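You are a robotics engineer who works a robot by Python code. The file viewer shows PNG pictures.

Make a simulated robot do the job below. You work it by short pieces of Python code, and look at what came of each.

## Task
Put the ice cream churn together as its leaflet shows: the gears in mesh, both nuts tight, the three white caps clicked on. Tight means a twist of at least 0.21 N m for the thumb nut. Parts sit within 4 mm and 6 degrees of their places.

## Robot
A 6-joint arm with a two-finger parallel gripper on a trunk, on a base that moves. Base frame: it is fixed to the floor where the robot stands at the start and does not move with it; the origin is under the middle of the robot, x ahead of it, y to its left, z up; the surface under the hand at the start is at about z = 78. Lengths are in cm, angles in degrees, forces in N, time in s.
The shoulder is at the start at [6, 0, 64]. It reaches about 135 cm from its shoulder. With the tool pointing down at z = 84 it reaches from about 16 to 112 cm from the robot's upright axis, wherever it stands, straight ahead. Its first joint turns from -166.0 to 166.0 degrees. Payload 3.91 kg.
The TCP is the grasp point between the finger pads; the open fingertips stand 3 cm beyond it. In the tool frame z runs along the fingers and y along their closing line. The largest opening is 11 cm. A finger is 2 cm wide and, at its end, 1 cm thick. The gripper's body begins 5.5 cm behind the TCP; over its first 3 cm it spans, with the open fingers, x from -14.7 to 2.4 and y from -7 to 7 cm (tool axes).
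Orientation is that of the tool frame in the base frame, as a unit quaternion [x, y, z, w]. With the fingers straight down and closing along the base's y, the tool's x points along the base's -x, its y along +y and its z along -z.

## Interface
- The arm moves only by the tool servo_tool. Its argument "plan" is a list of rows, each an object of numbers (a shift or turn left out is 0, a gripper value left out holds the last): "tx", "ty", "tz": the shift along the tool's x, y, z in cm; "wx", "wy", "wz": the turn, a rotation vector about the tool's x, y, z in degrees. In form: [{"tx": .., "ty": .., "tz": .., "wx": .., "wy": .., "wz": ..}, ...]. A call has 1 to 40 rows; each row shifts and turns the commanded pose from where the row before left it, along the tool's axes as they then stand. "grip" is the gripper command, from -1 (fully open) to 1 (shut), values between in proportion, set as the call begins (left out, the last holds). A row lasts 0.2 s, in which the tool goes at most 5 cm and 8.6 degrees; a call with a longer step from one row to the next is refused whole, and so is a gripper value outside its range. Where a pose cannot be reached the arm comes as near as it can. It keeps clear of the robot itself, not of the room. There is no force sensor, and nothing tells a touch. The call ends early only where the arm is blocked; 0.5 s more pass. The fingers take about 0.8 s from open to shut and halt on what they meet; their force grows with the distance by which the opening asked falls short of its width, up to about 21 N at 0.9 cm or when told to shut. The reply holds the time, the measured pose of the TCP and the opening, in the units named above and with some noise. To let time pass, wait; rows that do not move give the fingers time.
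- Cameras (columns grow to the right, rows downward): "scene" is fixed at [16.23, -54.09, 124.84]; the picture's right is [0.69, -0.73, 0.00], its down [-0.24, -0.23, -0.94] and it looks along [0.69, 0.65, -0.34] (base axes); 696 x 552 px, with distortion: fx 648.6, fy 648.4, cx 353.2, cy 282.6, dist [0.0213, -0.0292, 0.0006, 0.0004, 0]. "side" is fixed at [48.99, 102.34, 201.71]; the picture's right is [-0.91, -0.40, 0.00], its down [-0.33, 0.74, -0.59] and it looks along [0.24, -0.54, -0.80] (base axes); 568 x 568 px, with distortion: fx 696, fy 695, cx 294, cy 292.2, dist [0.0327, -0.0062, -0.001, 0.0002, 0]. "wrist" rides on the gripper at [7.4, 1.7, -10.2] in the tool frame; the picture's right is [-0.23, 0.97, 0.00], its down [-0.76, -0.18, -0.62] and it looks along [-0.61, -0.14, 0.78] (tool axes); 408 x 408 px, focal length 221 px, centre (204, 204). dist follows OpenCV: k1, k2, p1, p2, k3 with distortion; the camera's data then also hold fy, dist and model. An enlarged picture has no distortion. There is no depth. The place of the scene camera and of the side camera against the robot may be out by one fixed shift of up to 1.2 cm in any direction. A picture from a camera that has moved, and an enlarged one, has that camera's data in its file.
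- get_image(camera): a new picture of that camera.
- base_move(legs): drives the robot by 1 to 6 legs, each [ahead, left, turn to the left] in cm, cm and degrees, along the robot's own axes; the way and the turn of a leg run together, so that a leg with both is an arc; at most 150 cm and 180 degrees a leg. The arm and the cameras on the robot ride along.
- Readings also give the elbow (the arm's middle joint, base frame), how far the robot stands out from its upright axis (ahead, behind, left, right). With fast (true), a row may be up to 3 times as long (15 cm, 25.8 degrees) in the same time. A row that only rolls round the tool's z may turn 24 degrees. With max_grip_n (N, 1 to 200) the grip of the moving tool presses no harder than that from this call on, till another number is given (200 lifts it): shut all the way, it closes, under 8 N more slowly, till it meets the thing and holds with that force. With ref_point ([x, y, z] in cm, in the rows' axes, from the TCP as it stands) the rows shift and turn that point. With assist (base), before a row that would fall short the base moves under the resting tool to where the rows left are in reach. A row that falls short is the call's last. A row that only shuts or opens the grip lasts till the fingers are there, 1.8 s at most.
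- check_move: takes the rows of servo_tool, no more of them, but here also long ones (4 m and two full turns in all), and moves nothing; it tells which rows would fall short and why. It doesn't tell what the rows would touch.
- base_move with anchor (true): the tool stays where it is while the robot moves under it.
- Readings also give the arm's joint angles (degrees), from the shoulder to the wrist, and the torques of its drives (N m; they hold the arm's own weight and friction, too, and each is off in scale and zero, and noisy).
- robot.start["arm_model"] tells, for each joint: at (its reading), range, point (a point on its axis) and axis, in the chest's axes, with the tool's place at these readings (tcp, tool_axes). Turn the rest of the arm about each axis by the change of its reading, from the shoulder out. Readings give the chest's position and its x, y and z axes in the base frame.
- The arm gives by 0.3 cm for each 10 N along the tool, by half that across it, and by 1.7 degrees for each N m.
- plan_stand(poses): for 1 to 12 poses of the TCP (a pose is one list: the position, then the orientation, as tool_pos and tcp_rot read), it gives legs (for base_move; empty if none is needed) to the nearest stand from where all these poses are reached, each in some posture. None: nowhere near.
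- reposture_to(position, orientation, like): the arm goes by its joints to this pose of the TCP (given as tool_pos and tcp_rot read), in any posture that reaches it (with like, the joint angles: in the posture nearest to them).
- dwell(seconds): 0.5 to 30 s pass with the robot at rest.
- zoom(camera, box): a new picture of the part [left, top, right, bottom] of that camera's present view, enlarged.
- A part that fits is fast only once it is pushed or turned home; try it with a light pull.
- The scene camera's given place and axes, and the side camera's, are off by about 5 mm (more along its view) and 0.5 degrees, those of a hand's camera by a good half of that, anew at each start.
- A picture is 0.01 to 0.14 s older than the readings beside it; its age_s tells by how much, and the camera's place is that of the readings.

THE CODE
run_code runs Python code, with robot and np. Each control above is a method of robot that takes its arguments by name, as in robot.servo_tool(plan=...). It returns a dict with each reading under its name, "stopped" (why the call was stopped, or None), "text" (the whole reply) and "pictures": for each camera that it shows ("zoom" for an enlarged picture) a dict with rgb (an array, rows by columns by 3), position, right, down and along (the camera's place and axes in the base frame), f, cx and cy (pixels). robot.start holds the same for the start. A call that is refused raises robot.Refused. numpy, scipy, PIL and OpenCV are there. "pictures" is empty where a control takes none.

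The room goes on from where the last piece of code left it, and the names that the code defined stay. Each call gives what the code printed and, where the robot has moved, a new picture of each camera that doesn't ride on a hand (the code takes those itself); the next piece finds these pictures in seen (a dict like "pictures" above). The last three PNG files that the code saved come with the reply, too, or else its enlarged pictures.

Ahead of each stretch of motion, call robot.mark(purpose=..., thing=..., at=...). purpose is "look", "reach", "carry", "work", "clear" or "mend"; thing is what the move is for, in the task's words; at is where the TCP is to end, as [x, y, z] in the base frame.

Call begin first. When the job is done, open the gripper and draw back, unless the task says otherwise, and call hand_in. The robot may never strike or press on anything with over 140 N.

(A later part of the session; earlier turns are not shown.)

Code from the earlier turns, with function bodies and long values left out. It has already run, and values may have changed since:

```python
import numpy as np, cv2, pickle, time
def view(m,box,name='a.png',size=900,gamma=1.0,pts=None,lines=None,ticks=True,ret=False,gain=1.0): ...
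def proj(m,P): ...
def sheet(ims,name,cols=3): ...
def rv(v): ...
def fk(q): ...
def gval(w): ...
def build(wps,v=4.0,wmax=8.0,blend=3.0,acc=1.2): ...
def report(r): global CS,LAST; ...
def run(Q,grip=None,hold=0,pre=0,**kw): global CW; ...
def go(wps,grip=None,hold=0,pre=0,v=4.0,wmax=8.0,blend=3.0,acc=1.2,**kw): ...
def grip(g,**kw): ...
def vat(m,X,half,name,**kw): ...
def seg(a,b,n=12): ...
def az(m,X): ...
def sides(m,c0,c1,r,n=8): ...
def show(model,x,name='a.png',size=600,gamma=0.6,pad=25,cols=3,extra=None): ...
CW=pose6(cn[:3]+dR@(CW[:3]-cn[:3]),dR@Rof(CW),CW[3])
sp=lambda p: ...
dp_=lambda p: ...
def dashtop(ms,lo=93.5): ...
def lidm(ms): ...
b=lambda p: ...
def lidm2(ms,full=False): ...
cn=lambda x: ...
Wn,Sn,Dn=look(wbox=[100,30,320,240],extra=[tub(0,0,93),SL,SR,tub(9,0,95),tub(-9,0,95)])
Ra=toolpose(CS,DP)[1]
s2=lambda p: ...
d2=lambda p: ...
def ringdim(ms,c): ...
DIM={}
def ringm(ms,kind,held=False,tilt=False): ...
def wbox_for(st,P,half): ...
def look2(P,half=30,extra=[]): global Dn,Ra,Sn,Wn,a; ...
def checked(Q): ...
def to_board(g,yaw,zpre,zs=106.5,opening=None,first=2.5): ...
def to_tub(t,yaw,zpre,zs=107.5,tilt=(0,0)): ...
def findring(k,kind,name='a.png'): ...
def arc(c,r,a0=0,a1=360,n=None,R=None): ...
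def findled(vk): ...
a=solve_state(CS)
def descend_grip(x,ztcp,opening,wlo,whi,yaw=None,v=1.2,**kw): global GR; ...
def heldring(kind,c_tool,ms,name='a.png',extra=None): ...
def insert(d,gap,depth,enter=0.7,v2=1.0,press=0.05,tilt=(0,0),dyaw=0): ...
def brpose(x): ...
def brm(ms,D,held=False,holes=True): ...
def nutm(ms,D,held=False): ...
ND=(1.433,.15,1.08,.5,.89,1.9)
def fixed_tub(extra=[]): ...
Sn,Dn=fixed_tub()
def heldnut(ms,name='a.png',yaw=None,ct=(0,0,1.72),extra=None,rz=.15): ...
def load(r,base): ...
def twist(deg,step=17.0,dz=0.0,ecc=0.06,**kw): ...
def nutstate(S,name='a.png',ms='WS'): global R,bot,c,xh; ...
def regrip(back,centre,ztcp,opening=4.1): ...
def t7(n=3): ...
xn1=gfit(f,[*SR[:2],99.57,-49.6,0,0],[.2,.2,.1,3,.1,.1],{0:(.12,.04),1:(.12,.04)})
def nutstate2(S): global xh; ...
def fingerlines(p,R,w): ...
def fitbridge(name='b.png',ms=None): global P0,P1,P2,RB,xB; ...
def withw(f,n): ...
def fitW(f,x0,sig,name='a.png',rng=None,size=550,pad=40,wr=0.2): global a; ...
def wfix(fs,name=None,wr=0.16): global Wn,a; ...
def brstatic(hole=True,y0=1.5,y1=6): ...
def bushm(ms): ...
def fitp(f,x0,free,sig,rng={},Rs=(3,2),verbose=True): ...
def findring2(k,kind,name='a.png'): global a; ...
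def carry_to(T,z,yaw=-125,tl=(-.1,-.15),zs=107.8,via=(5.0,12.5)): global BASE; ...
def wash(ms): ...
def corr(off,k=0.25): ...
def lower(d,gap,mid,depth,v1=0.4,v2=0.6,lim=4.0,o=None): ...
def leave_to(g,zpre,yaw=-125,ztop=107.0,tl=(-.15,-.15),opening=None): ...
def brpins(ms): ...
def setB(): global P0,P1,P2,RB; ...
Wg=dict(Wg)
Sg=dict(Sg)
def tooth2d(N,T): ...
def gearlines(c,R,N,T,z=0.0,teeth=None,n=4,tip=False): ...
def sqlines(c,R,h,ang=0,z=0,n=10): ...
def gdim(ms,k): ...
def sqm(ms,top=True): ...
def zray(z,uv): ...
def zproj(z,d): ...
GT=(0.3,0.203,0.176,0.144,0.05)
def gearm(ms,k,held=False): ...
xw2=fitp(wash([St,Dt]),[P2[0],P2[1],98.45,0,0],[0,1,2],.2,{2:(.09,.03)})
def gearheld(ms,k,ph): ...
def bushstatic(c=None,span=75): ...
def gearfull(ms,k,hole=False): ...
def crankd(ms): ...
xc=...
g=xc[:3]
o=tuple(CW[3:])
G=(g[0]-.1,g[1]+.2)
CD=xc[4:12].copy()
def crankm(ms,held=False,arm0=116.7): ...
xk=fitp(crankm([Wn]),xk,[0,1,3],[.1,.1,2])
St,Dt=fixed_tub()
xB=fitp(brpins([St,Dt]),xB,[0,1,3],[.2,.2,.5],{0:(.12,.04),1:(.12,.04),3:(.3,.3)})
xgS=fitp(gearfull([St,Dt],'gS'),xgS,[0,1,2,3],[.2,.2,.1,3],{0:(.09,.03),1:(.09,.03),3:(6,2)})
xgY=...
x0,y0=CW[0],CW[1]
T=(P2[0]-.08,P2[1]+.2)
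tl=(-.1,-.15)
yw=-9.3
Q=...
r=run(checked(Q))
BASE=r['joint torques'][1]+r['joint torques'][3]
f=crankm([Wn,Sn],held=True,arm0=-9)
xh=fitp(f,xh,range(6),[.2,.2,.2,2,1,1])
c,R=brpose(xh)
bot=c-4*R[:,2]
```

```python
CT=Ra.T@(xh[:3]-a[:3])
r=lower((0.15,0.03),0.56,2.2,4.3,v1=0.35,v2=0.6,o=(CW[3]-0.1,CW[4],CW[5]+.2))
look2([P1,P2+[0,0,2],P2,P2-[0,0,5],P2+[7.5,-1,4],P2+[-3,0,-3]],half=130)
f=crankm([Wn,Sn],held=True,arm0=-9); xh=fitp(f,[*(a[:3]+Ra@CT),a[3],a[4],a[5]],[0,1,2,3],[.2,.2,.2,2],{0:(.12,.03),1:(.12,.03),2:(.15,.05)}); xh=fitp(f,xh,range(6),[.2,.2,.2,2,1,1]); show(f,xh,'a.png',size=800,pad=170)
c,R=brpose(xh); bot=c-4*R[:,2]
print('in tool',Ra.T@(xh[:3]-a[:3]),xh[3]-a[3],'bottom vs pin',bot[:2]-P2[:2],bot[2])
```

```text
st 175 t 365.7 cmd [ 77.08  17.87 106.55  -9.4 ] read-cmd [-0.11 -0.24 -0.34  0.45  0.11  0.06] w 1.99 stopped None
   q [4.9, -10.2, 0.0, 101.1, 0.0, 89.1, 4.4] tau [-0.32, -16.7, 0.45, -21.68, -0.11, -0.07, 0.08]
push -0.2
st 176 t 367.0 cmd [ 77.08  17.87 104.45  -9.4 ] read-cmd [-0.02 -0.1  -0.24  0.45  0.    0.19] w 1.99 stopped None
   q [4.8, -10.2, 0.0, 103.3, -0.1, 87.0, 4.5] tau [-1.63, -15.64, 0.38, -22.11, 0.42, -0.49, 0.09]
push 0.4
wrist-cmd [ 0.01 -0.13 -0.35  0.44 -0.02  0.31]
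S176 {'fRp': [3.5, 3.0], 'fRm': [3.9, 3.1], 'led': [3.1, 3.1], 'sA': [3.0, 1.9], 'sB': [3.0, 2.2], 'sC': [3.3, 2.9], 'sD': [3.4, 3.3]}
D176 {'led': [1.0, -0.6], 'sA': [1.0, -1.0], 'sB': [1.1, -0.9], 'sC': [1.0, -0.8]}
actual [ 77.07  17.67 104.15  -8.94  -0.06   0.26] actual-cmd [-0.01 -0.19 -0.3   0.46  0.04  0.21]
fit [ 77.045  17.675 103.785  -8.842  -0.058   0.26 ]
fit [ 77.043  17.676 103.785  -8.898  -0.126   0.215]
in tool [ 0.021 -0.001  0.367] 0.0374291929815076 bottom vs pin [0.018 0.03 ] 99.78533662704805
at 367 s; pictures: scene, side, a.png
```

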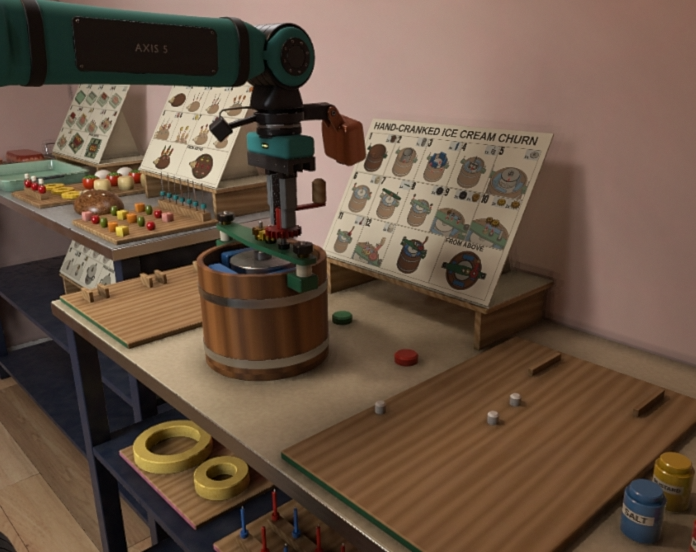

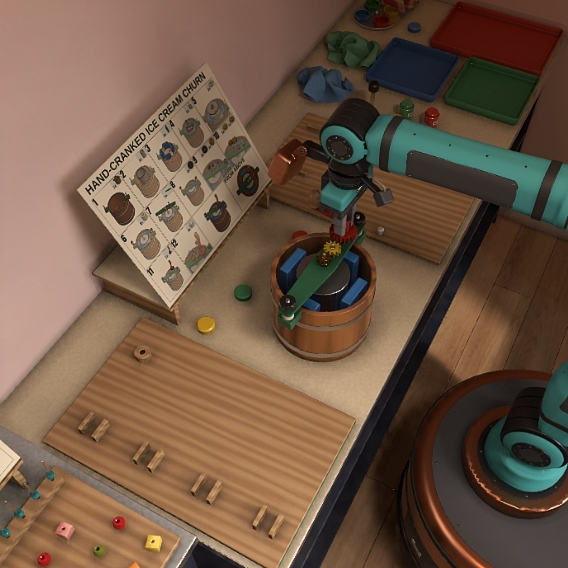

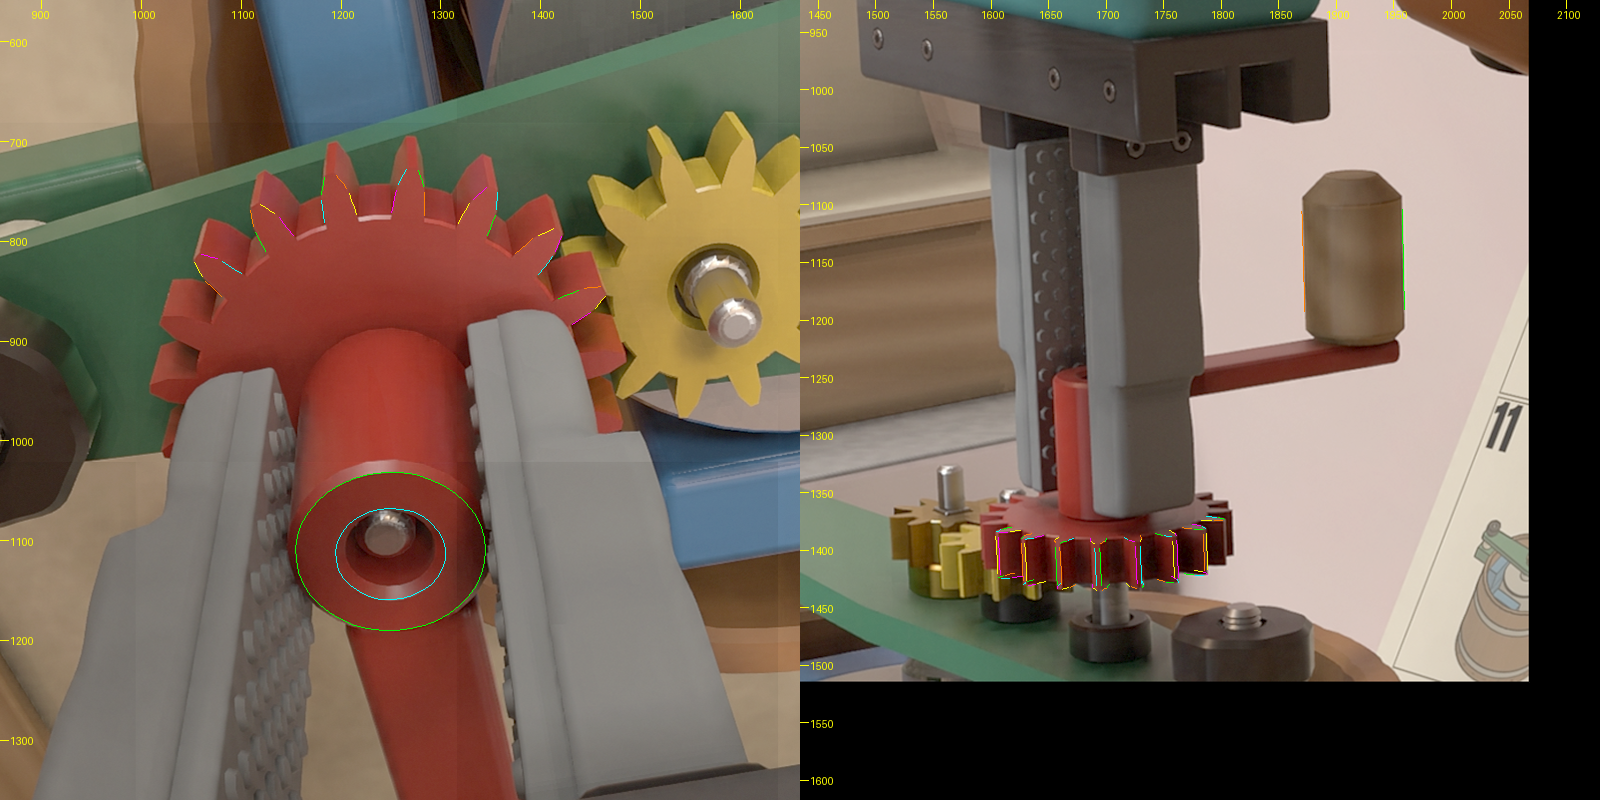

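```python
r=lower((-0.02,-0.07),0.2,0.8,1.39,v1=0.3,v2=0.3)
look2([P1,P2+[0,0,2],P2,P2-[0,0,5],P2+[7.5,-1,4],P2+[-3,0,-3]],half=130)
f=crankm([Wn,Sn],held=True,arm0=-9); xh=fitp(f,[*(a[:3]+Ra@CT),a[3],a[4],a[5]],[0,1,2,3],[.2,.2,.2,2],{0:(.12,.03),1:(.12,.03),2:(.15,.05)}); xh=fitp(f,xh,range(6),[.2,.2,.2,2,1,1]); show(f,xh,'a.png',size=800,pad=170)
c,R=brpose(xh); bot=c-4*R[:,2]
print('in tool',Ra.T@(xh[:3]-a[:3]),xh[3]-a[3],'bottom vs pin',bot[:2]-P2[:2],bot[2])
```

```text
st 177 t 368.8 cmd [ 77.06  17.8  103.65  -9.4 ] read-cmd [-0.19 -0.36 -0.29  0.45  0.22  0.06] w 1.99 stopped None
   q [5.1, -10.4, 0.0, 104.2, 0.1, 86.1, 4.2] tau [2.18, -17.59, 0.64, -21.71, -1.31, 0.02, 0.07]
push -1.1
st 178 t 369.6 cmd [ 77.06  17.8  103.06  -9.4 ] read-cmd [-0.01 -0.17 -0.04  0.45  0.11  0.06] w 1.99 stopped None
   q [5.1, -10.4, 0.0, 104.6, 0.1, 85.7, 4.2] tau [1.15, -15.29, 0.48, -21.21, -0.84, -0.13, 0.0]
push 1.6
wrist-cmd [ 0.02 -0.08 -0.1   0.47  0.09  0.11]
S178 {'fRm': [1.0, 1.9], 'led': [0.3, 2.0], 'sA': [0.3, 1.0], 'sB': [0.3, 1.0], 'sC': [0.4, 1.6], 'sD': [0.4, 1.8]}
D178 {'led': [1.7, 0.2], 'sA': [2.0, -0.1], 'sB': [2.0, -0.1]}
actual [ 77.02  17.58 102.99  -8.93   0.04   0.11] actual-cmd [-0.04 -0.21 -0.07  0.47  0.14  0.06]
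fit [ 76.993  17.587 102.626  -8.907   0.037   0.112]
fit [ 76.992  17.586 102.627  -8.879   0.084   0.088]
in tool [ 0.025 -0.001  0.365] 0.04675641796010943 bottom vs pin [-0.025 -0.045] 98.62728957221162
at 370 s; pictures: scene, side, a.png
```

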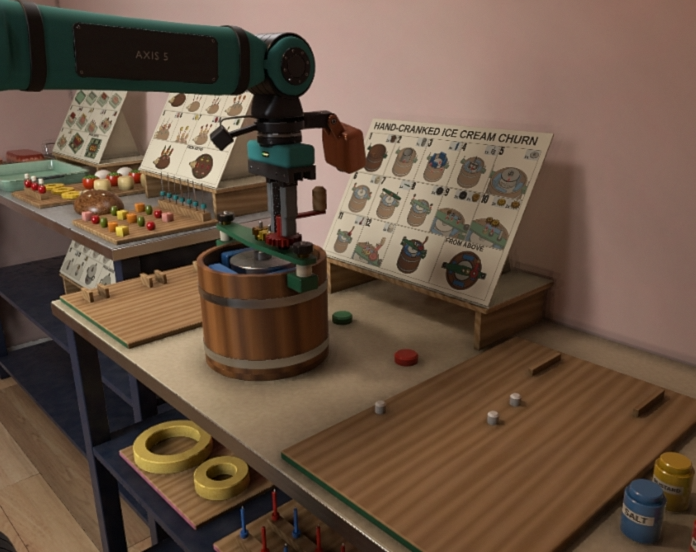

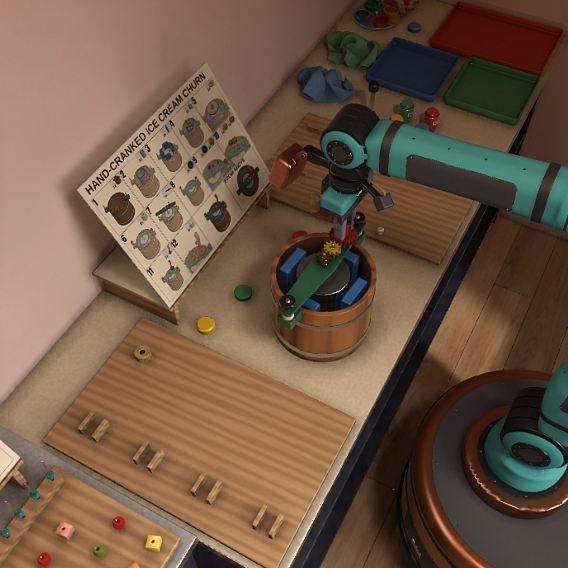

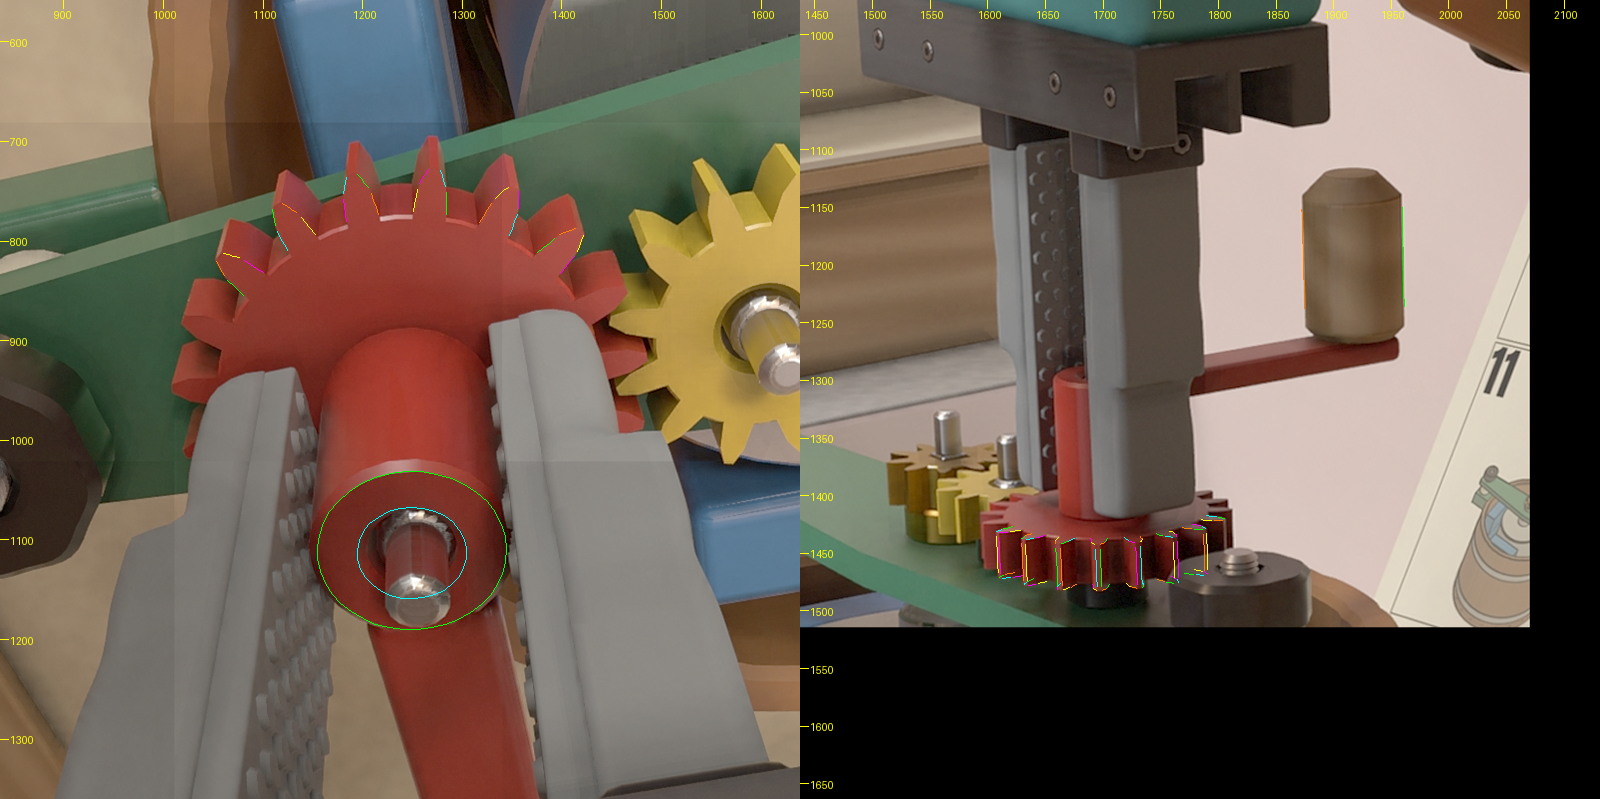

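```python
r=go([((CW[0],CW[1]+.03,CW[2]-0.22,*CW[3:]),0.22)]); print('push',load(r,BASE))
robot.mark(purpose='clear',thing='red crank',at=[float(P2[0]),float(P2[1]),108.5])
grip(gval(3.1))
g=DIM['cap1'][:3]
robot.mark(purpose='reach',thing='first white cap',at=[float(g[0]),float(g[1]),82.37])
x0,y0=CW[0],CW[1]; o=tuple(CW[3:]); tl=(-.1,-.15); G=(g[0]-.1,g[1]+.2)
Q=build([((x0,y0,109.0,*o),2.2),((x0-1,8,108.5,5,*tl),4.5),((G[0],G[1]+1.5,101,22,*tl),4.5),((*G,90.0,35,*tl),4.5),((*G,84.7,35,*tl),2.2)],v=4.5,wmax=8.2,blend=2.0)
print(len(Q)); r=run(checked(Q))
xr=findring2('cap1','cap')
St,Dt=fixed_tub(extra=[P2+[8,-1,3]])
xk=fitp(crankm([St,Dt],arm0=-9),[*P2[:2],102.44,-9,0,0],range(6),[.2,.2,.1,2,1,1],{0:(.09,.03),1:(.09,.03),2:(.1,.05)})
def tipm(ms):
    def f(x):
        t=np.array(x[:3]); out=[]
        for m in ms:
            out+=[(m,L) for L in sides(m,t-[0,0,.15],t-[0,0,.85],0.3,n=12)]+[(m,arc(t,0.2,n=16))]
        return out
    return f
TIP=[fitp(tipm([St,Dt]),p,[0,1,2],[.2,.2,.05],{0:(.12,.03),1:(.12,.03)}) for p in ([78.2,24.35,100.5],P1,P2)]
show(lambda x:crankm([St,Dt],arm0=-9)(xk)+sum([tipm([St,Dt])(t) for t in TIP],[]),None,'b.png',size=900,pad=70,cols=2)
```

```text
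st 179 t 370.1 cmd [ 77.06  17.83 102.84  -9.4 ] read-cmd [-0.1  -0.28  0.05  0.45  0.1  -0.05] w 1.99 stopped None
   q [5.0, -10.4, 0.0, 104.8, 0.0, 85.5, 4.3] tau [0.12, -16.27, 0.23, -20.17, -0.25, 0.34, 0.04]
push 1.7058823529411784
st 180 t 370.6 cmd [ 77.06  17.83 102.84  -9.4 ] read-cmd [-0.15 -0.24 -0.19  0.45  0.11  0.06] w 3.11 stopped None
   q [5.0, -10.4, 0.0, 105.1, 0.0, 85.3, 4.3] tau [-0.05, -14.97, -0.19, -21.32, -0.1, 0.01, 0.07]
16
st 181 t 374.1 cmd [74.84 -3.08 84.7  35.  ] read-cmd [ 0.03 -0.29 -0.17  0.02 -0.04  0.22] w 3.11 stopped None
   q [28.4, -3.6, 0.0, 117.8, -0.1, 65.6, -63.2] tau [0.1, -21.86, 0.86, -19.28, 0.13, -0.01, 0.05]
wrist-cmd [-0.   -0.12 -0.27  0.24 -0.12  0.28]
S181 {'led': [1.3, 2.3], 'sA': [1.2, 2.4], 'sB': [1.0, 2.3], 'sC': [1.3, 1.9], 'sD': [1.3, 1.8]}
D181 {}
actual [74.89 -3.38 84.48 35.12 -0.17  0.09] actual-cmd [ 0.05 -0.31 -0.22  0.12 -0.07  0.24]
fit [74.936 -3.284 80.509]
hand shift [0.051 0.029] a-cmd [ 0.1  -0.28 -0.22  0.12 -0.07  0.24]
vs start [-0.004 -0.009  0.   ]
fit [ 77.035  17.644 102.455  -8.934   0.21    0.794]
fit [ 78.197  24.364 100.52 ]
fit [ 77.694  21.564 100.531]
fit [ 76.994  17.626 103.514]
at 374 s; pictures: scene, side, a.png, b.png
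```

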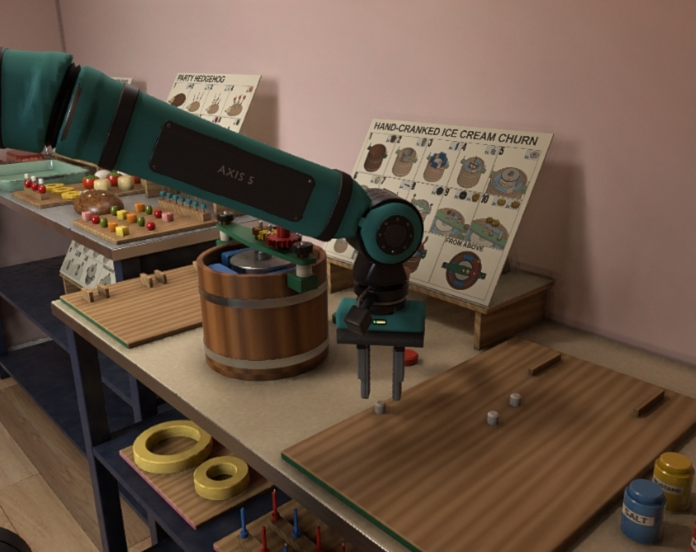

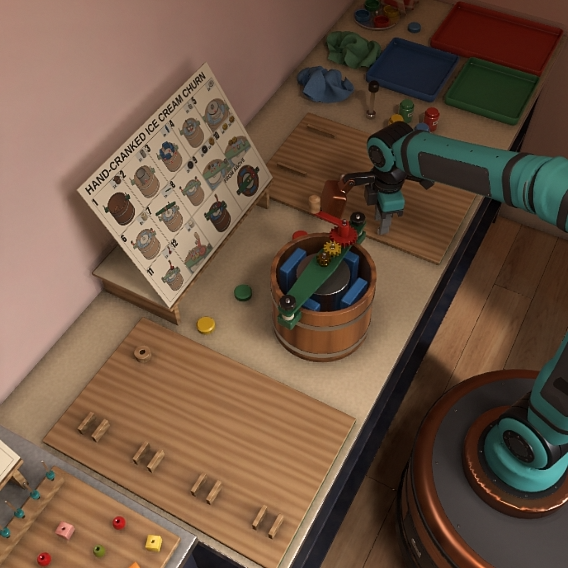

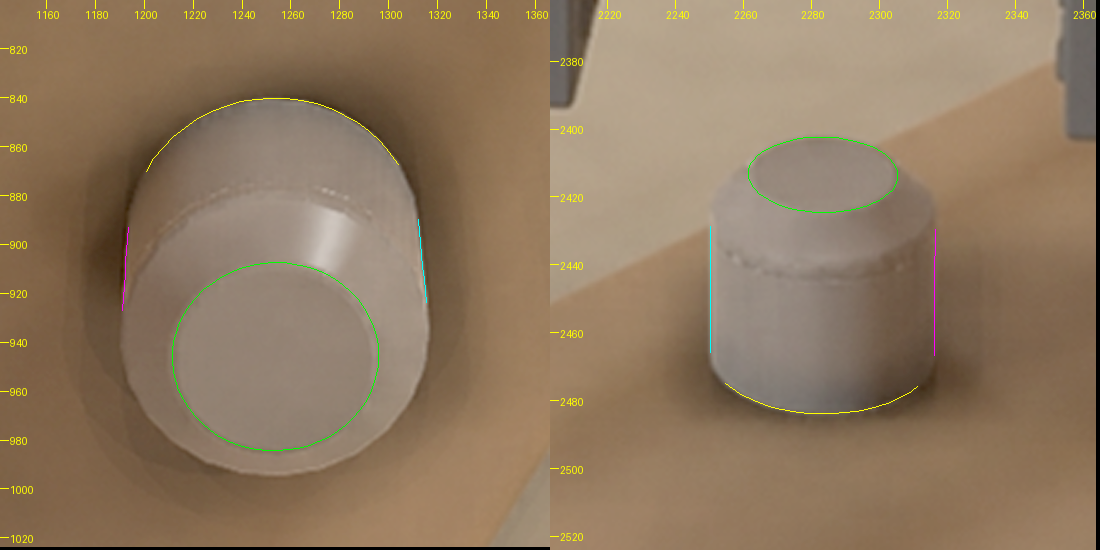

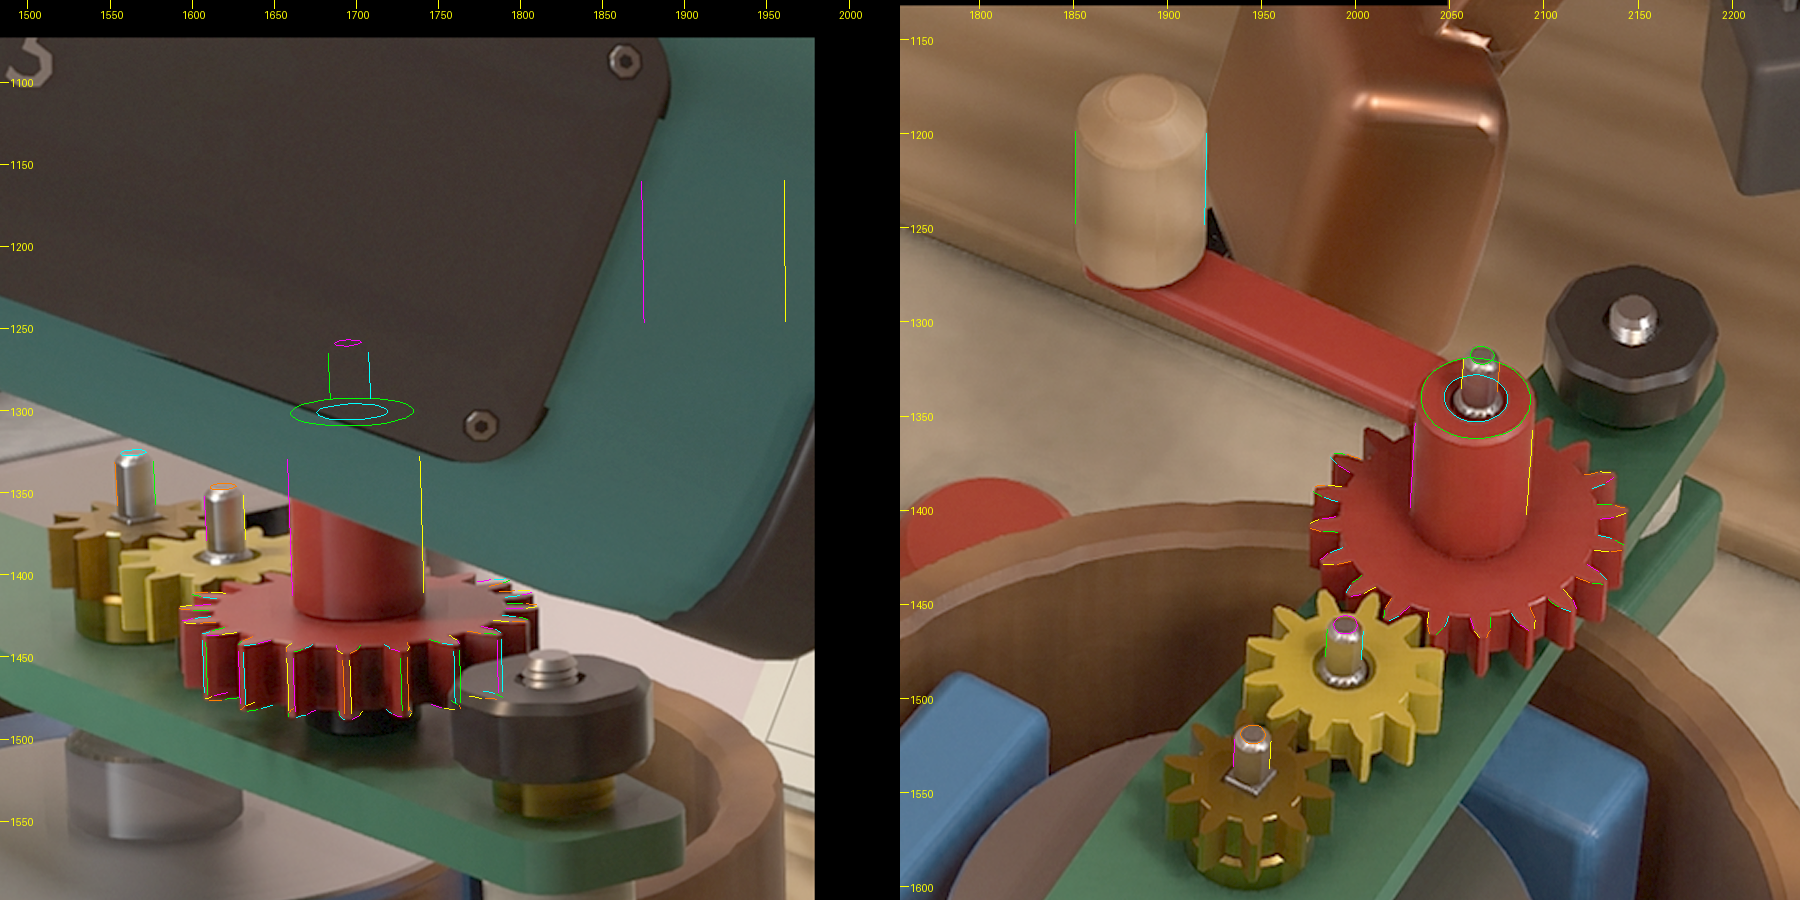

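```python
r=descend_grip(xr[:2],82.37,3.1,1.25,1.6)
robot.mark(purpose='carry',thing='first white cap',at=[float(TIP[0][0]),float(TIP[0][1]),102.8])
x0,y0=CW[0],CW[1]; T=(TIP[0][0]-.02,TIP[0][1]+.22); tl=(-.1,-.15); yw=50
Q=build([((x0,y0,90.0,*CW[3:]),3.0),((x0-.3,3.5,104.0,40,*tl),4.5),((75.3,14,108.8,45,*tl),4.5),((*T,108.2,yw,*tl),4.0),((*T,104.6,yw,*tl),1.5)],v=4.5,wmax=8.2,blend=2.5)
print(len(Q)); r=run(checked(Q)); BASE=r['joint torques'][1]+r['joint torques'][3]
def capm(ms,held=True):
    def f(x):
        c=np.array(x[:3]); R=rv([x[3],x[4],0]); u=R[:,2]; out=[]
        for m in ms:
            a0=az(m,c); w=m['cam']=='wrist'
            out+=[(m,arc(c,.495,R=R,n=40)),(m,arc(c-1.42*u,.735,a0-55,a0+55,R=R,n=24))]
            if w: out+=[(m,arc(c-.35*u,.746,a0+130,a0+230,R=R,n=24))]
            if not held: out+=[(m,L) for L in sides(m,c-.45*u,c-1.3*u,.746,n=12)]
        return out
    return f
def capstate(t,ct=(0,0,1.86),rz=.15,static=None):
    global xh
    look2([t,t+[0,0,3],t-[0,0,2]],half=130)
    if static is not None: wfix(static(),'b.png',wr=.2)
    f=capm([Wn,Sn]); xh=fitp(f,[*(a[:3]+Ra@np.array(ct)),a[4],a[5]],[0,1,2],.2,{0:(.18,.03),1:(.18,.03),2:(rz,.03)}); show(f,xh,'a.png',size=700,pad=70)
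    print('in tool',Ra.T@(xh[:3]-a[:3]),'vs tip',(xh[:2]-t[:2]).round(3),'bottom above tip %.3f'%(xh[2]-1.45-t[2]),'push %.1f'%load(LAST,BASE))
capstate(TIP[0],static=lambda:[L for m,L in gearfull([Wn],'gY')(xgY)])
```

```text
st 182 t 375.1 cmd [74.84 -3.01 82.59 35.  ] read-cmd [-0.07 -0.26 -0.11  0.02 -0.18  0.21] w 3.11 stopped None
   q [28.3, -2.9, 0.0, 119.4, -0.1, 63.2, -63.1] tau [0.01, -21.24, 0.24, -20.06, 0.07, 0.05, 0.12]
st 183 t 375.7 cmd [74.84 -3.01 82.59 35.  ] read-cmd [-0.05 -0.26 -0.14  0.02  0.14 -0.05] w 1.33 stopped None
   q [28.5, -2.9, 0.0, 119.5, 0.5, 63.1, -63.6] tau [-0.43, -21.86, 0.46, -19.79, 0.01, 0.1, -0.02]
17
st 184 t 379.4 cmd [ 78.18  24.58 104.6   50.  ] read-cmd [ 0.05 -0.26 -0.1   0.31  0.31  0.25] w 1.33 stopped None
   q [-2.8, -9.3, 0.0, 102.3, 0.2, 86.9, -47.2] tau [-0.5, -16.32, 0.27, -21.08, 0.02, -0.05, 0.07]
wrist-cmd [-0.06 -0.1  -0.38  0.33  0.23  0.35]
S184 {'led': [-1.6, 9.8], 'sA': [-1.9, 9.0], 'sB': [-2.1, 8.8], 'sC': [-1.9, 8.6], 'sD': [-1.7, 8.5]}
D184 {}
actual [ 78.19  24.36 104.28  50.32   0.18   0.12] actual-cmd [ 0.01 -0.23 -0.32  0.32  0.28  0.27]
hand shift [0.032 0.001] a-cmd [ 0.04 -0.23 -0.32  0.32  0.28  0.27]
fit [ 78.208  24.351 102.471   0.175   0.116]
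in tool [ 0.013 -0.003  1.814] vs tip [ 0.012 -0.013] bottom above tip 0.500 push 0.0
at 379 s; pictures: scene, side, b.png, a.png
```

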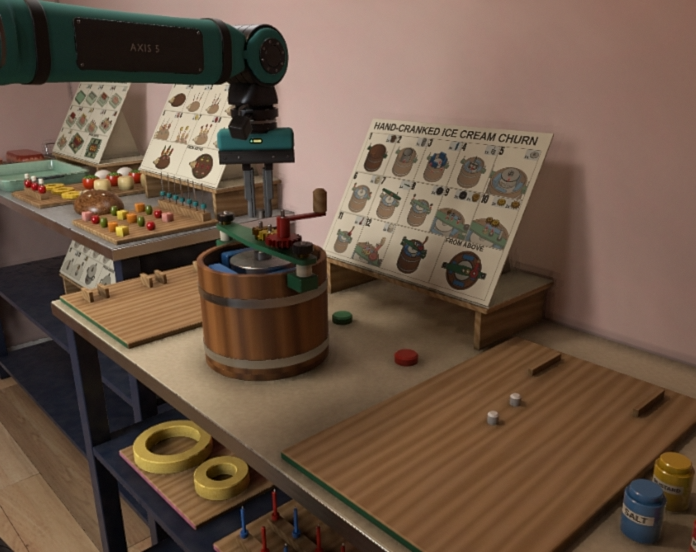

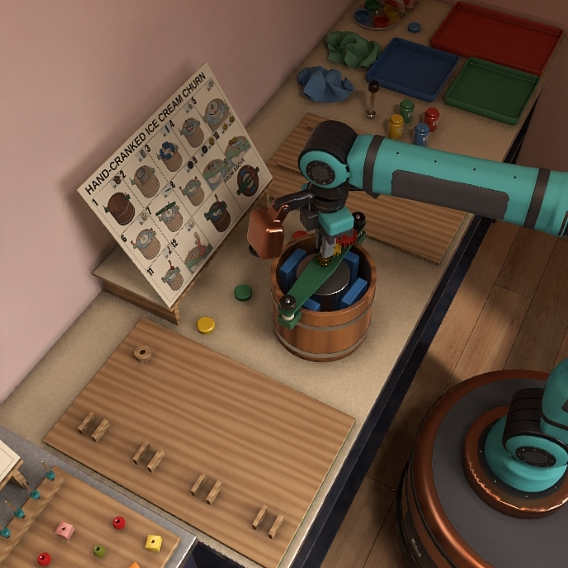

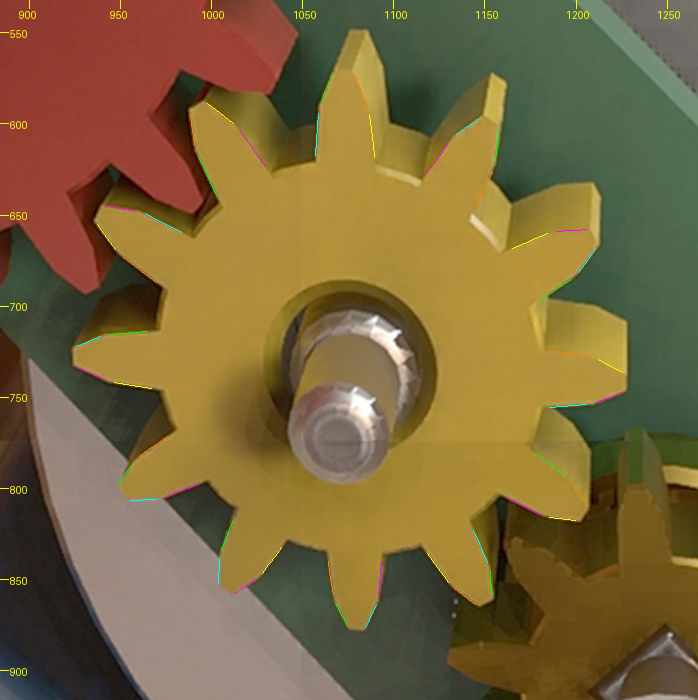

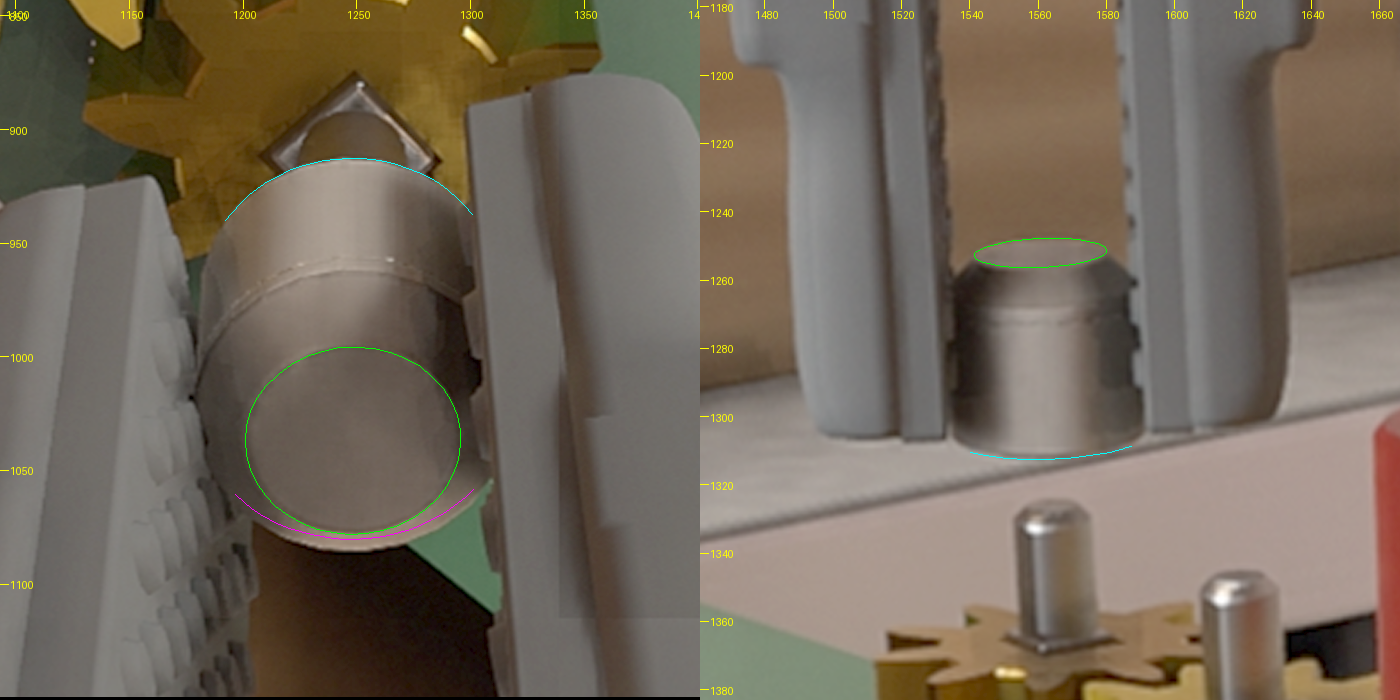

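```python
KT=Ra.T@(xh[:3]-a[:3])
r=lower((-0.02,-0.01),0.5,1.1,1.5,v1=0.3,v2=0.2,o=(CW[3],CW[4]-.1,CW[5]-.05))
capstate(TIP[0],ct=KT,rz=.21)
```

```text
st 185 t 380.7 cmd [ 78.16  24.57 103.5   50.  ] read-cmd [ 0.08 -0.28 -0.2   0.16  0.04 -0.  ] w 1.33 stopped None
   q [-2.9, -9.5, 0.0, 103.4, -0.2, 85.7, -47.0] tau [-0.63, -16.4, 0.33, -20.8, 0.02, 0.04, 0.04]
push 0.2
st 186 t 381.7 cmd [ 78.16  24.57 103.1   50.  ] read-cmd [-0.08 -0.28 -0.08  0.16  0.04 -0.  ] w 1.33 stopped None
   q [-2.9, -9.5, 0.0, 103.9, -0.2, 85.2, -47.1] tau [0.65, -16.2, 0.19, -20.8, 0.05, 0.03, 0.12]
push 0.4
wrist-cmd [-0.08 -0.07 -0.31  0.3  -0.04 -0.07]
S186 {'led': [0.5, 5.9], 'sA': [-0.1, 5.4], 'sB': [-0.2, 5.3], 'sC': [-0.1, 4.9], 'sD': [-0.0, 4.8]}
D186 {}
actual [ 78.1   24.32 102.89  50.22  -0.18  -0.23] actual-cmd [-0.06 -0.25 -0.21  0.22  0.02 -0.03]
fit [ 78.104  24.311 101.051  -0.185  -0.231]
in tool [ 0.002 -0.002  1.836] vs tip [-0.093 -0.054] bottom above tip -0.919 push 0.4
at 382 s; pictures: scene, side, a.png
```

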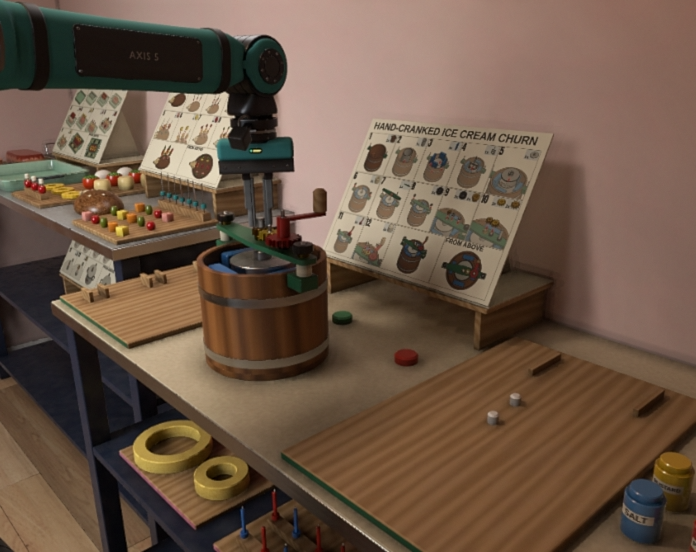

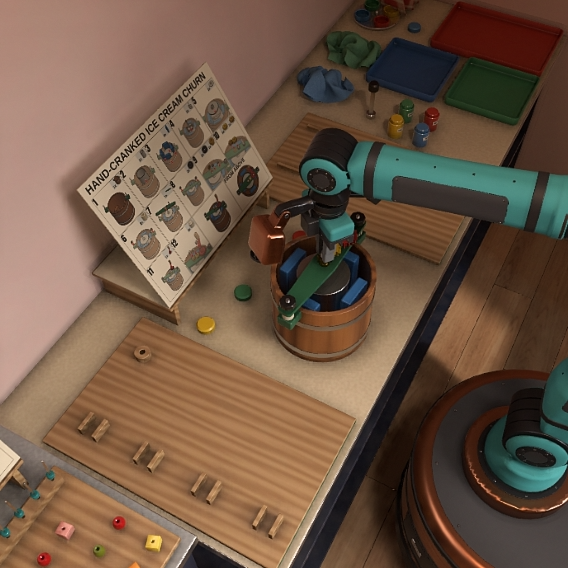

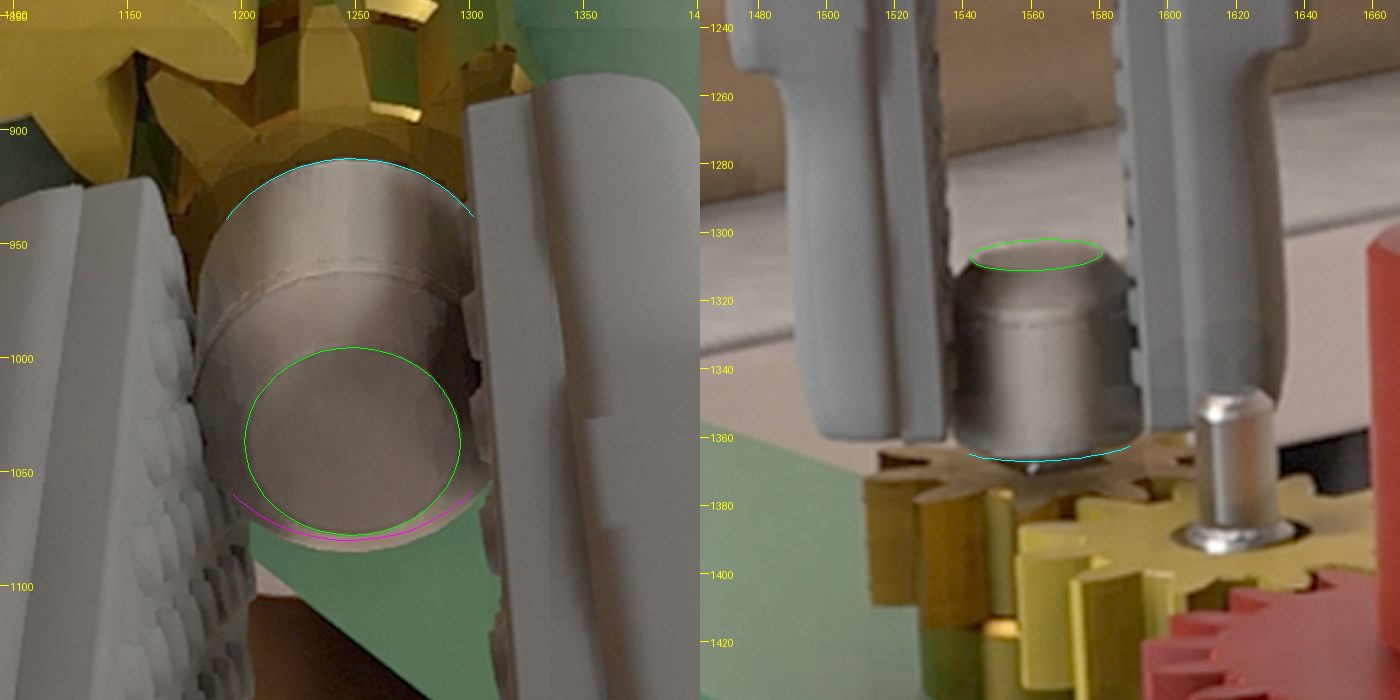

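```python
robot.mark(purpose='work',thing='first white cap',at=[float(TIP[0][0]),float(TIP[0][1]),102.75])
r=go([((CW[0]+.03,CW[1],CW[2]-0.58,*CW[3:]),0.16)])
capstate(TIP[0],ct=KT,rz=.27)
```

```text
st 187 t 382.8 cmd [ 78.19  24.57 102.52  50.  ] read-cmd [-0.1  -0.27  0.21  0.21 -0.01 -0.15] w 1.33 stopped None
   q [-2.9, -9.5, 0.0, 104.0, -0.1, 85.0, -47.0] tau [0.11, -11.11, 0.42, -13.99, 0.08, 0.02, -0.02]
wrist-cmd [-0.29 -0.16  0.21  0.35  0.09 -0.02]
S187 {'led': [-0.3, -1.5], 'sA': [-1.2, -2.2], 'sB': [-1.2, -2.1], 'sC': [-1.0, -1.9], 'sD': [-0.9, -1.9]}
D187 {}
actual [ 78.07  24.32 102.78  50.27  -0.17  -0.29] actual-cmd [-0.12 -0.25  0.26  0.27  0.03 -0.09]
fit [ 78.07   24.31  100.953  -0.172  -0.293]
in tool [0.008 0.    1.823] vs tip [-0.126 -0.054] bottom above tip -1.017 push 12.1
at 383 s; pictures: scene, side, a.png
```

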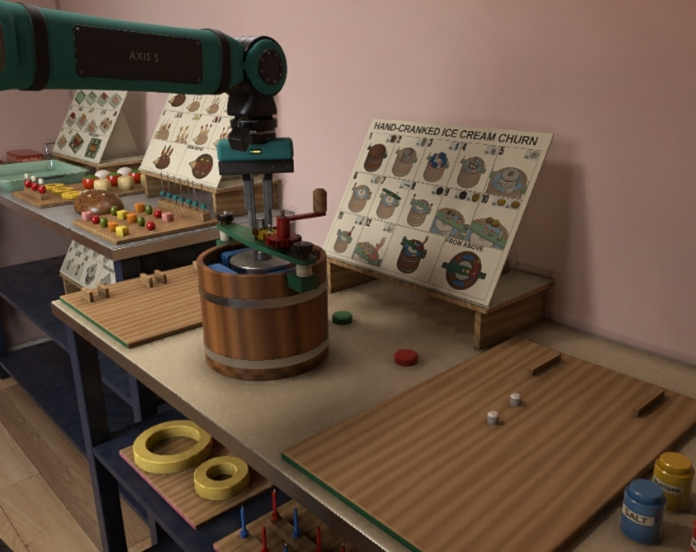

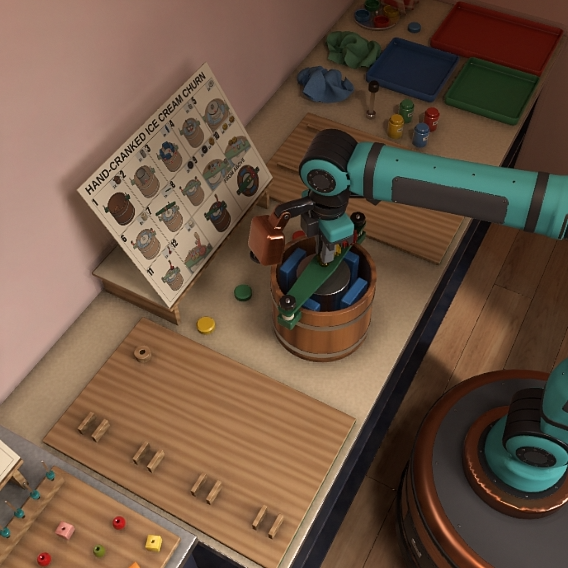

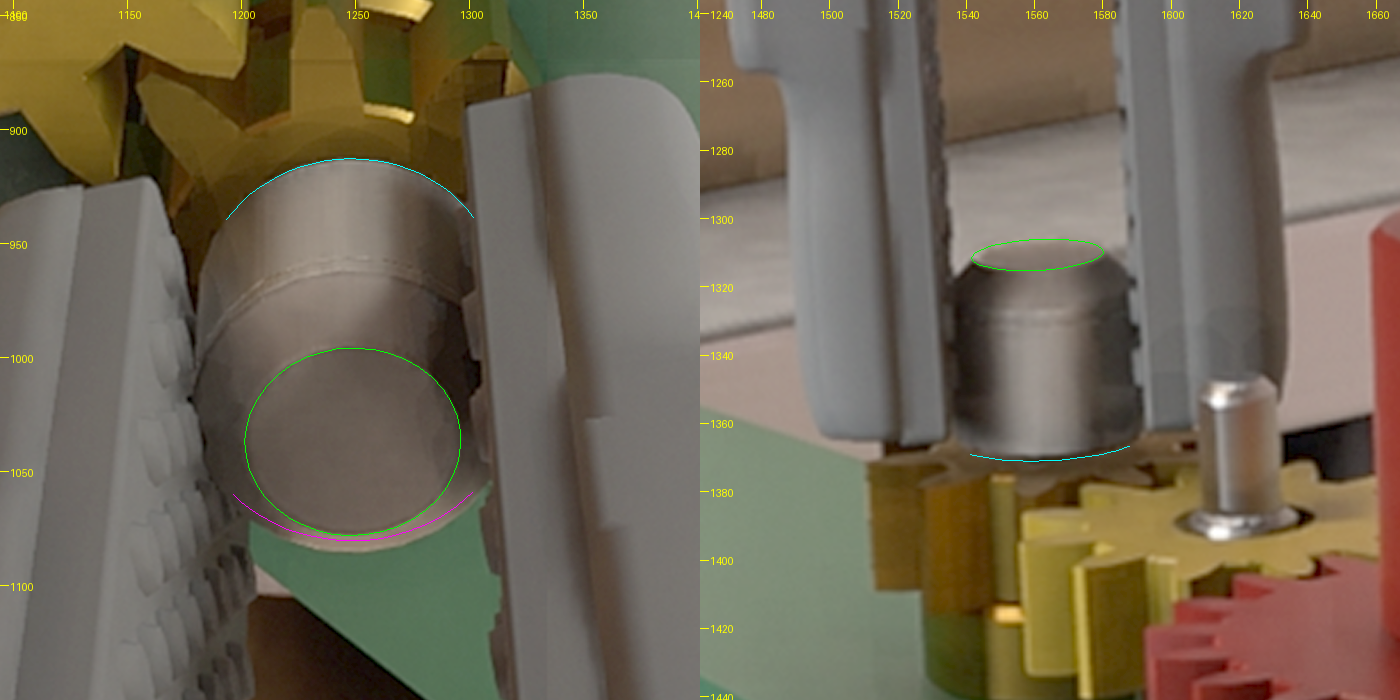

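```python
S_press=dict(Sn); S_press['rgb']=Sn['rgb'].copy()
r=go([((CW[0],CW[1],CW[2]+0.68,*CW[3:]),0.25)])
capstate(TIP[0],ct=KT,rz=.27)
c=proj(Sn,TIP[0]-[0,0,1.2]); sheet([view(m,[c[0]-90,c[1]-90,c[0]+90,c[1]+90],size=800,gamma=0.6,ret=True) for m in (S_press,Sn)],'b.png',2)
```

```text
st 188 t 384.0 cmd [ 78.19  24.57 103.2   50.  ] read-cmd [-0.08 -0.15 -0.29  0.21 -0.01 -0.15] w 1.33 stopped None
   q [-3.0, -9.6, 0.0, 104.0, -0.2, 85.1, -46.9] tau [-0.82, -17.09, 0.38, -22.41, 0.18, 0.22, 0.11]
wrist-cmd [-0.19 -0.09 -0.29  0.3  -0.12 -0.08]
S188 {'led': [0.5, 2.2], 'sA': [-0.2, 1.4], 'sB': [-0.2, 1.3], 'sC': [0.1, 1.5], 'sD': [0.3, 1.5]}
D188 {}
actual [ 78.1   24.41 102.87  50.25  -0.24  -0.32] actual-cmd [-0.09 -0.16 -0.33  0.25 -0.04 -0.12]
fit [ 78.108  24.401 101.035  -0.237  -0.315]
in tool [ 0.002 -0.001  1.837] vs tip [-0.089  0.037] bottom above tip -0.935 push -2.1
at 384 s; pictures: scene, side, a.png, b.png
```

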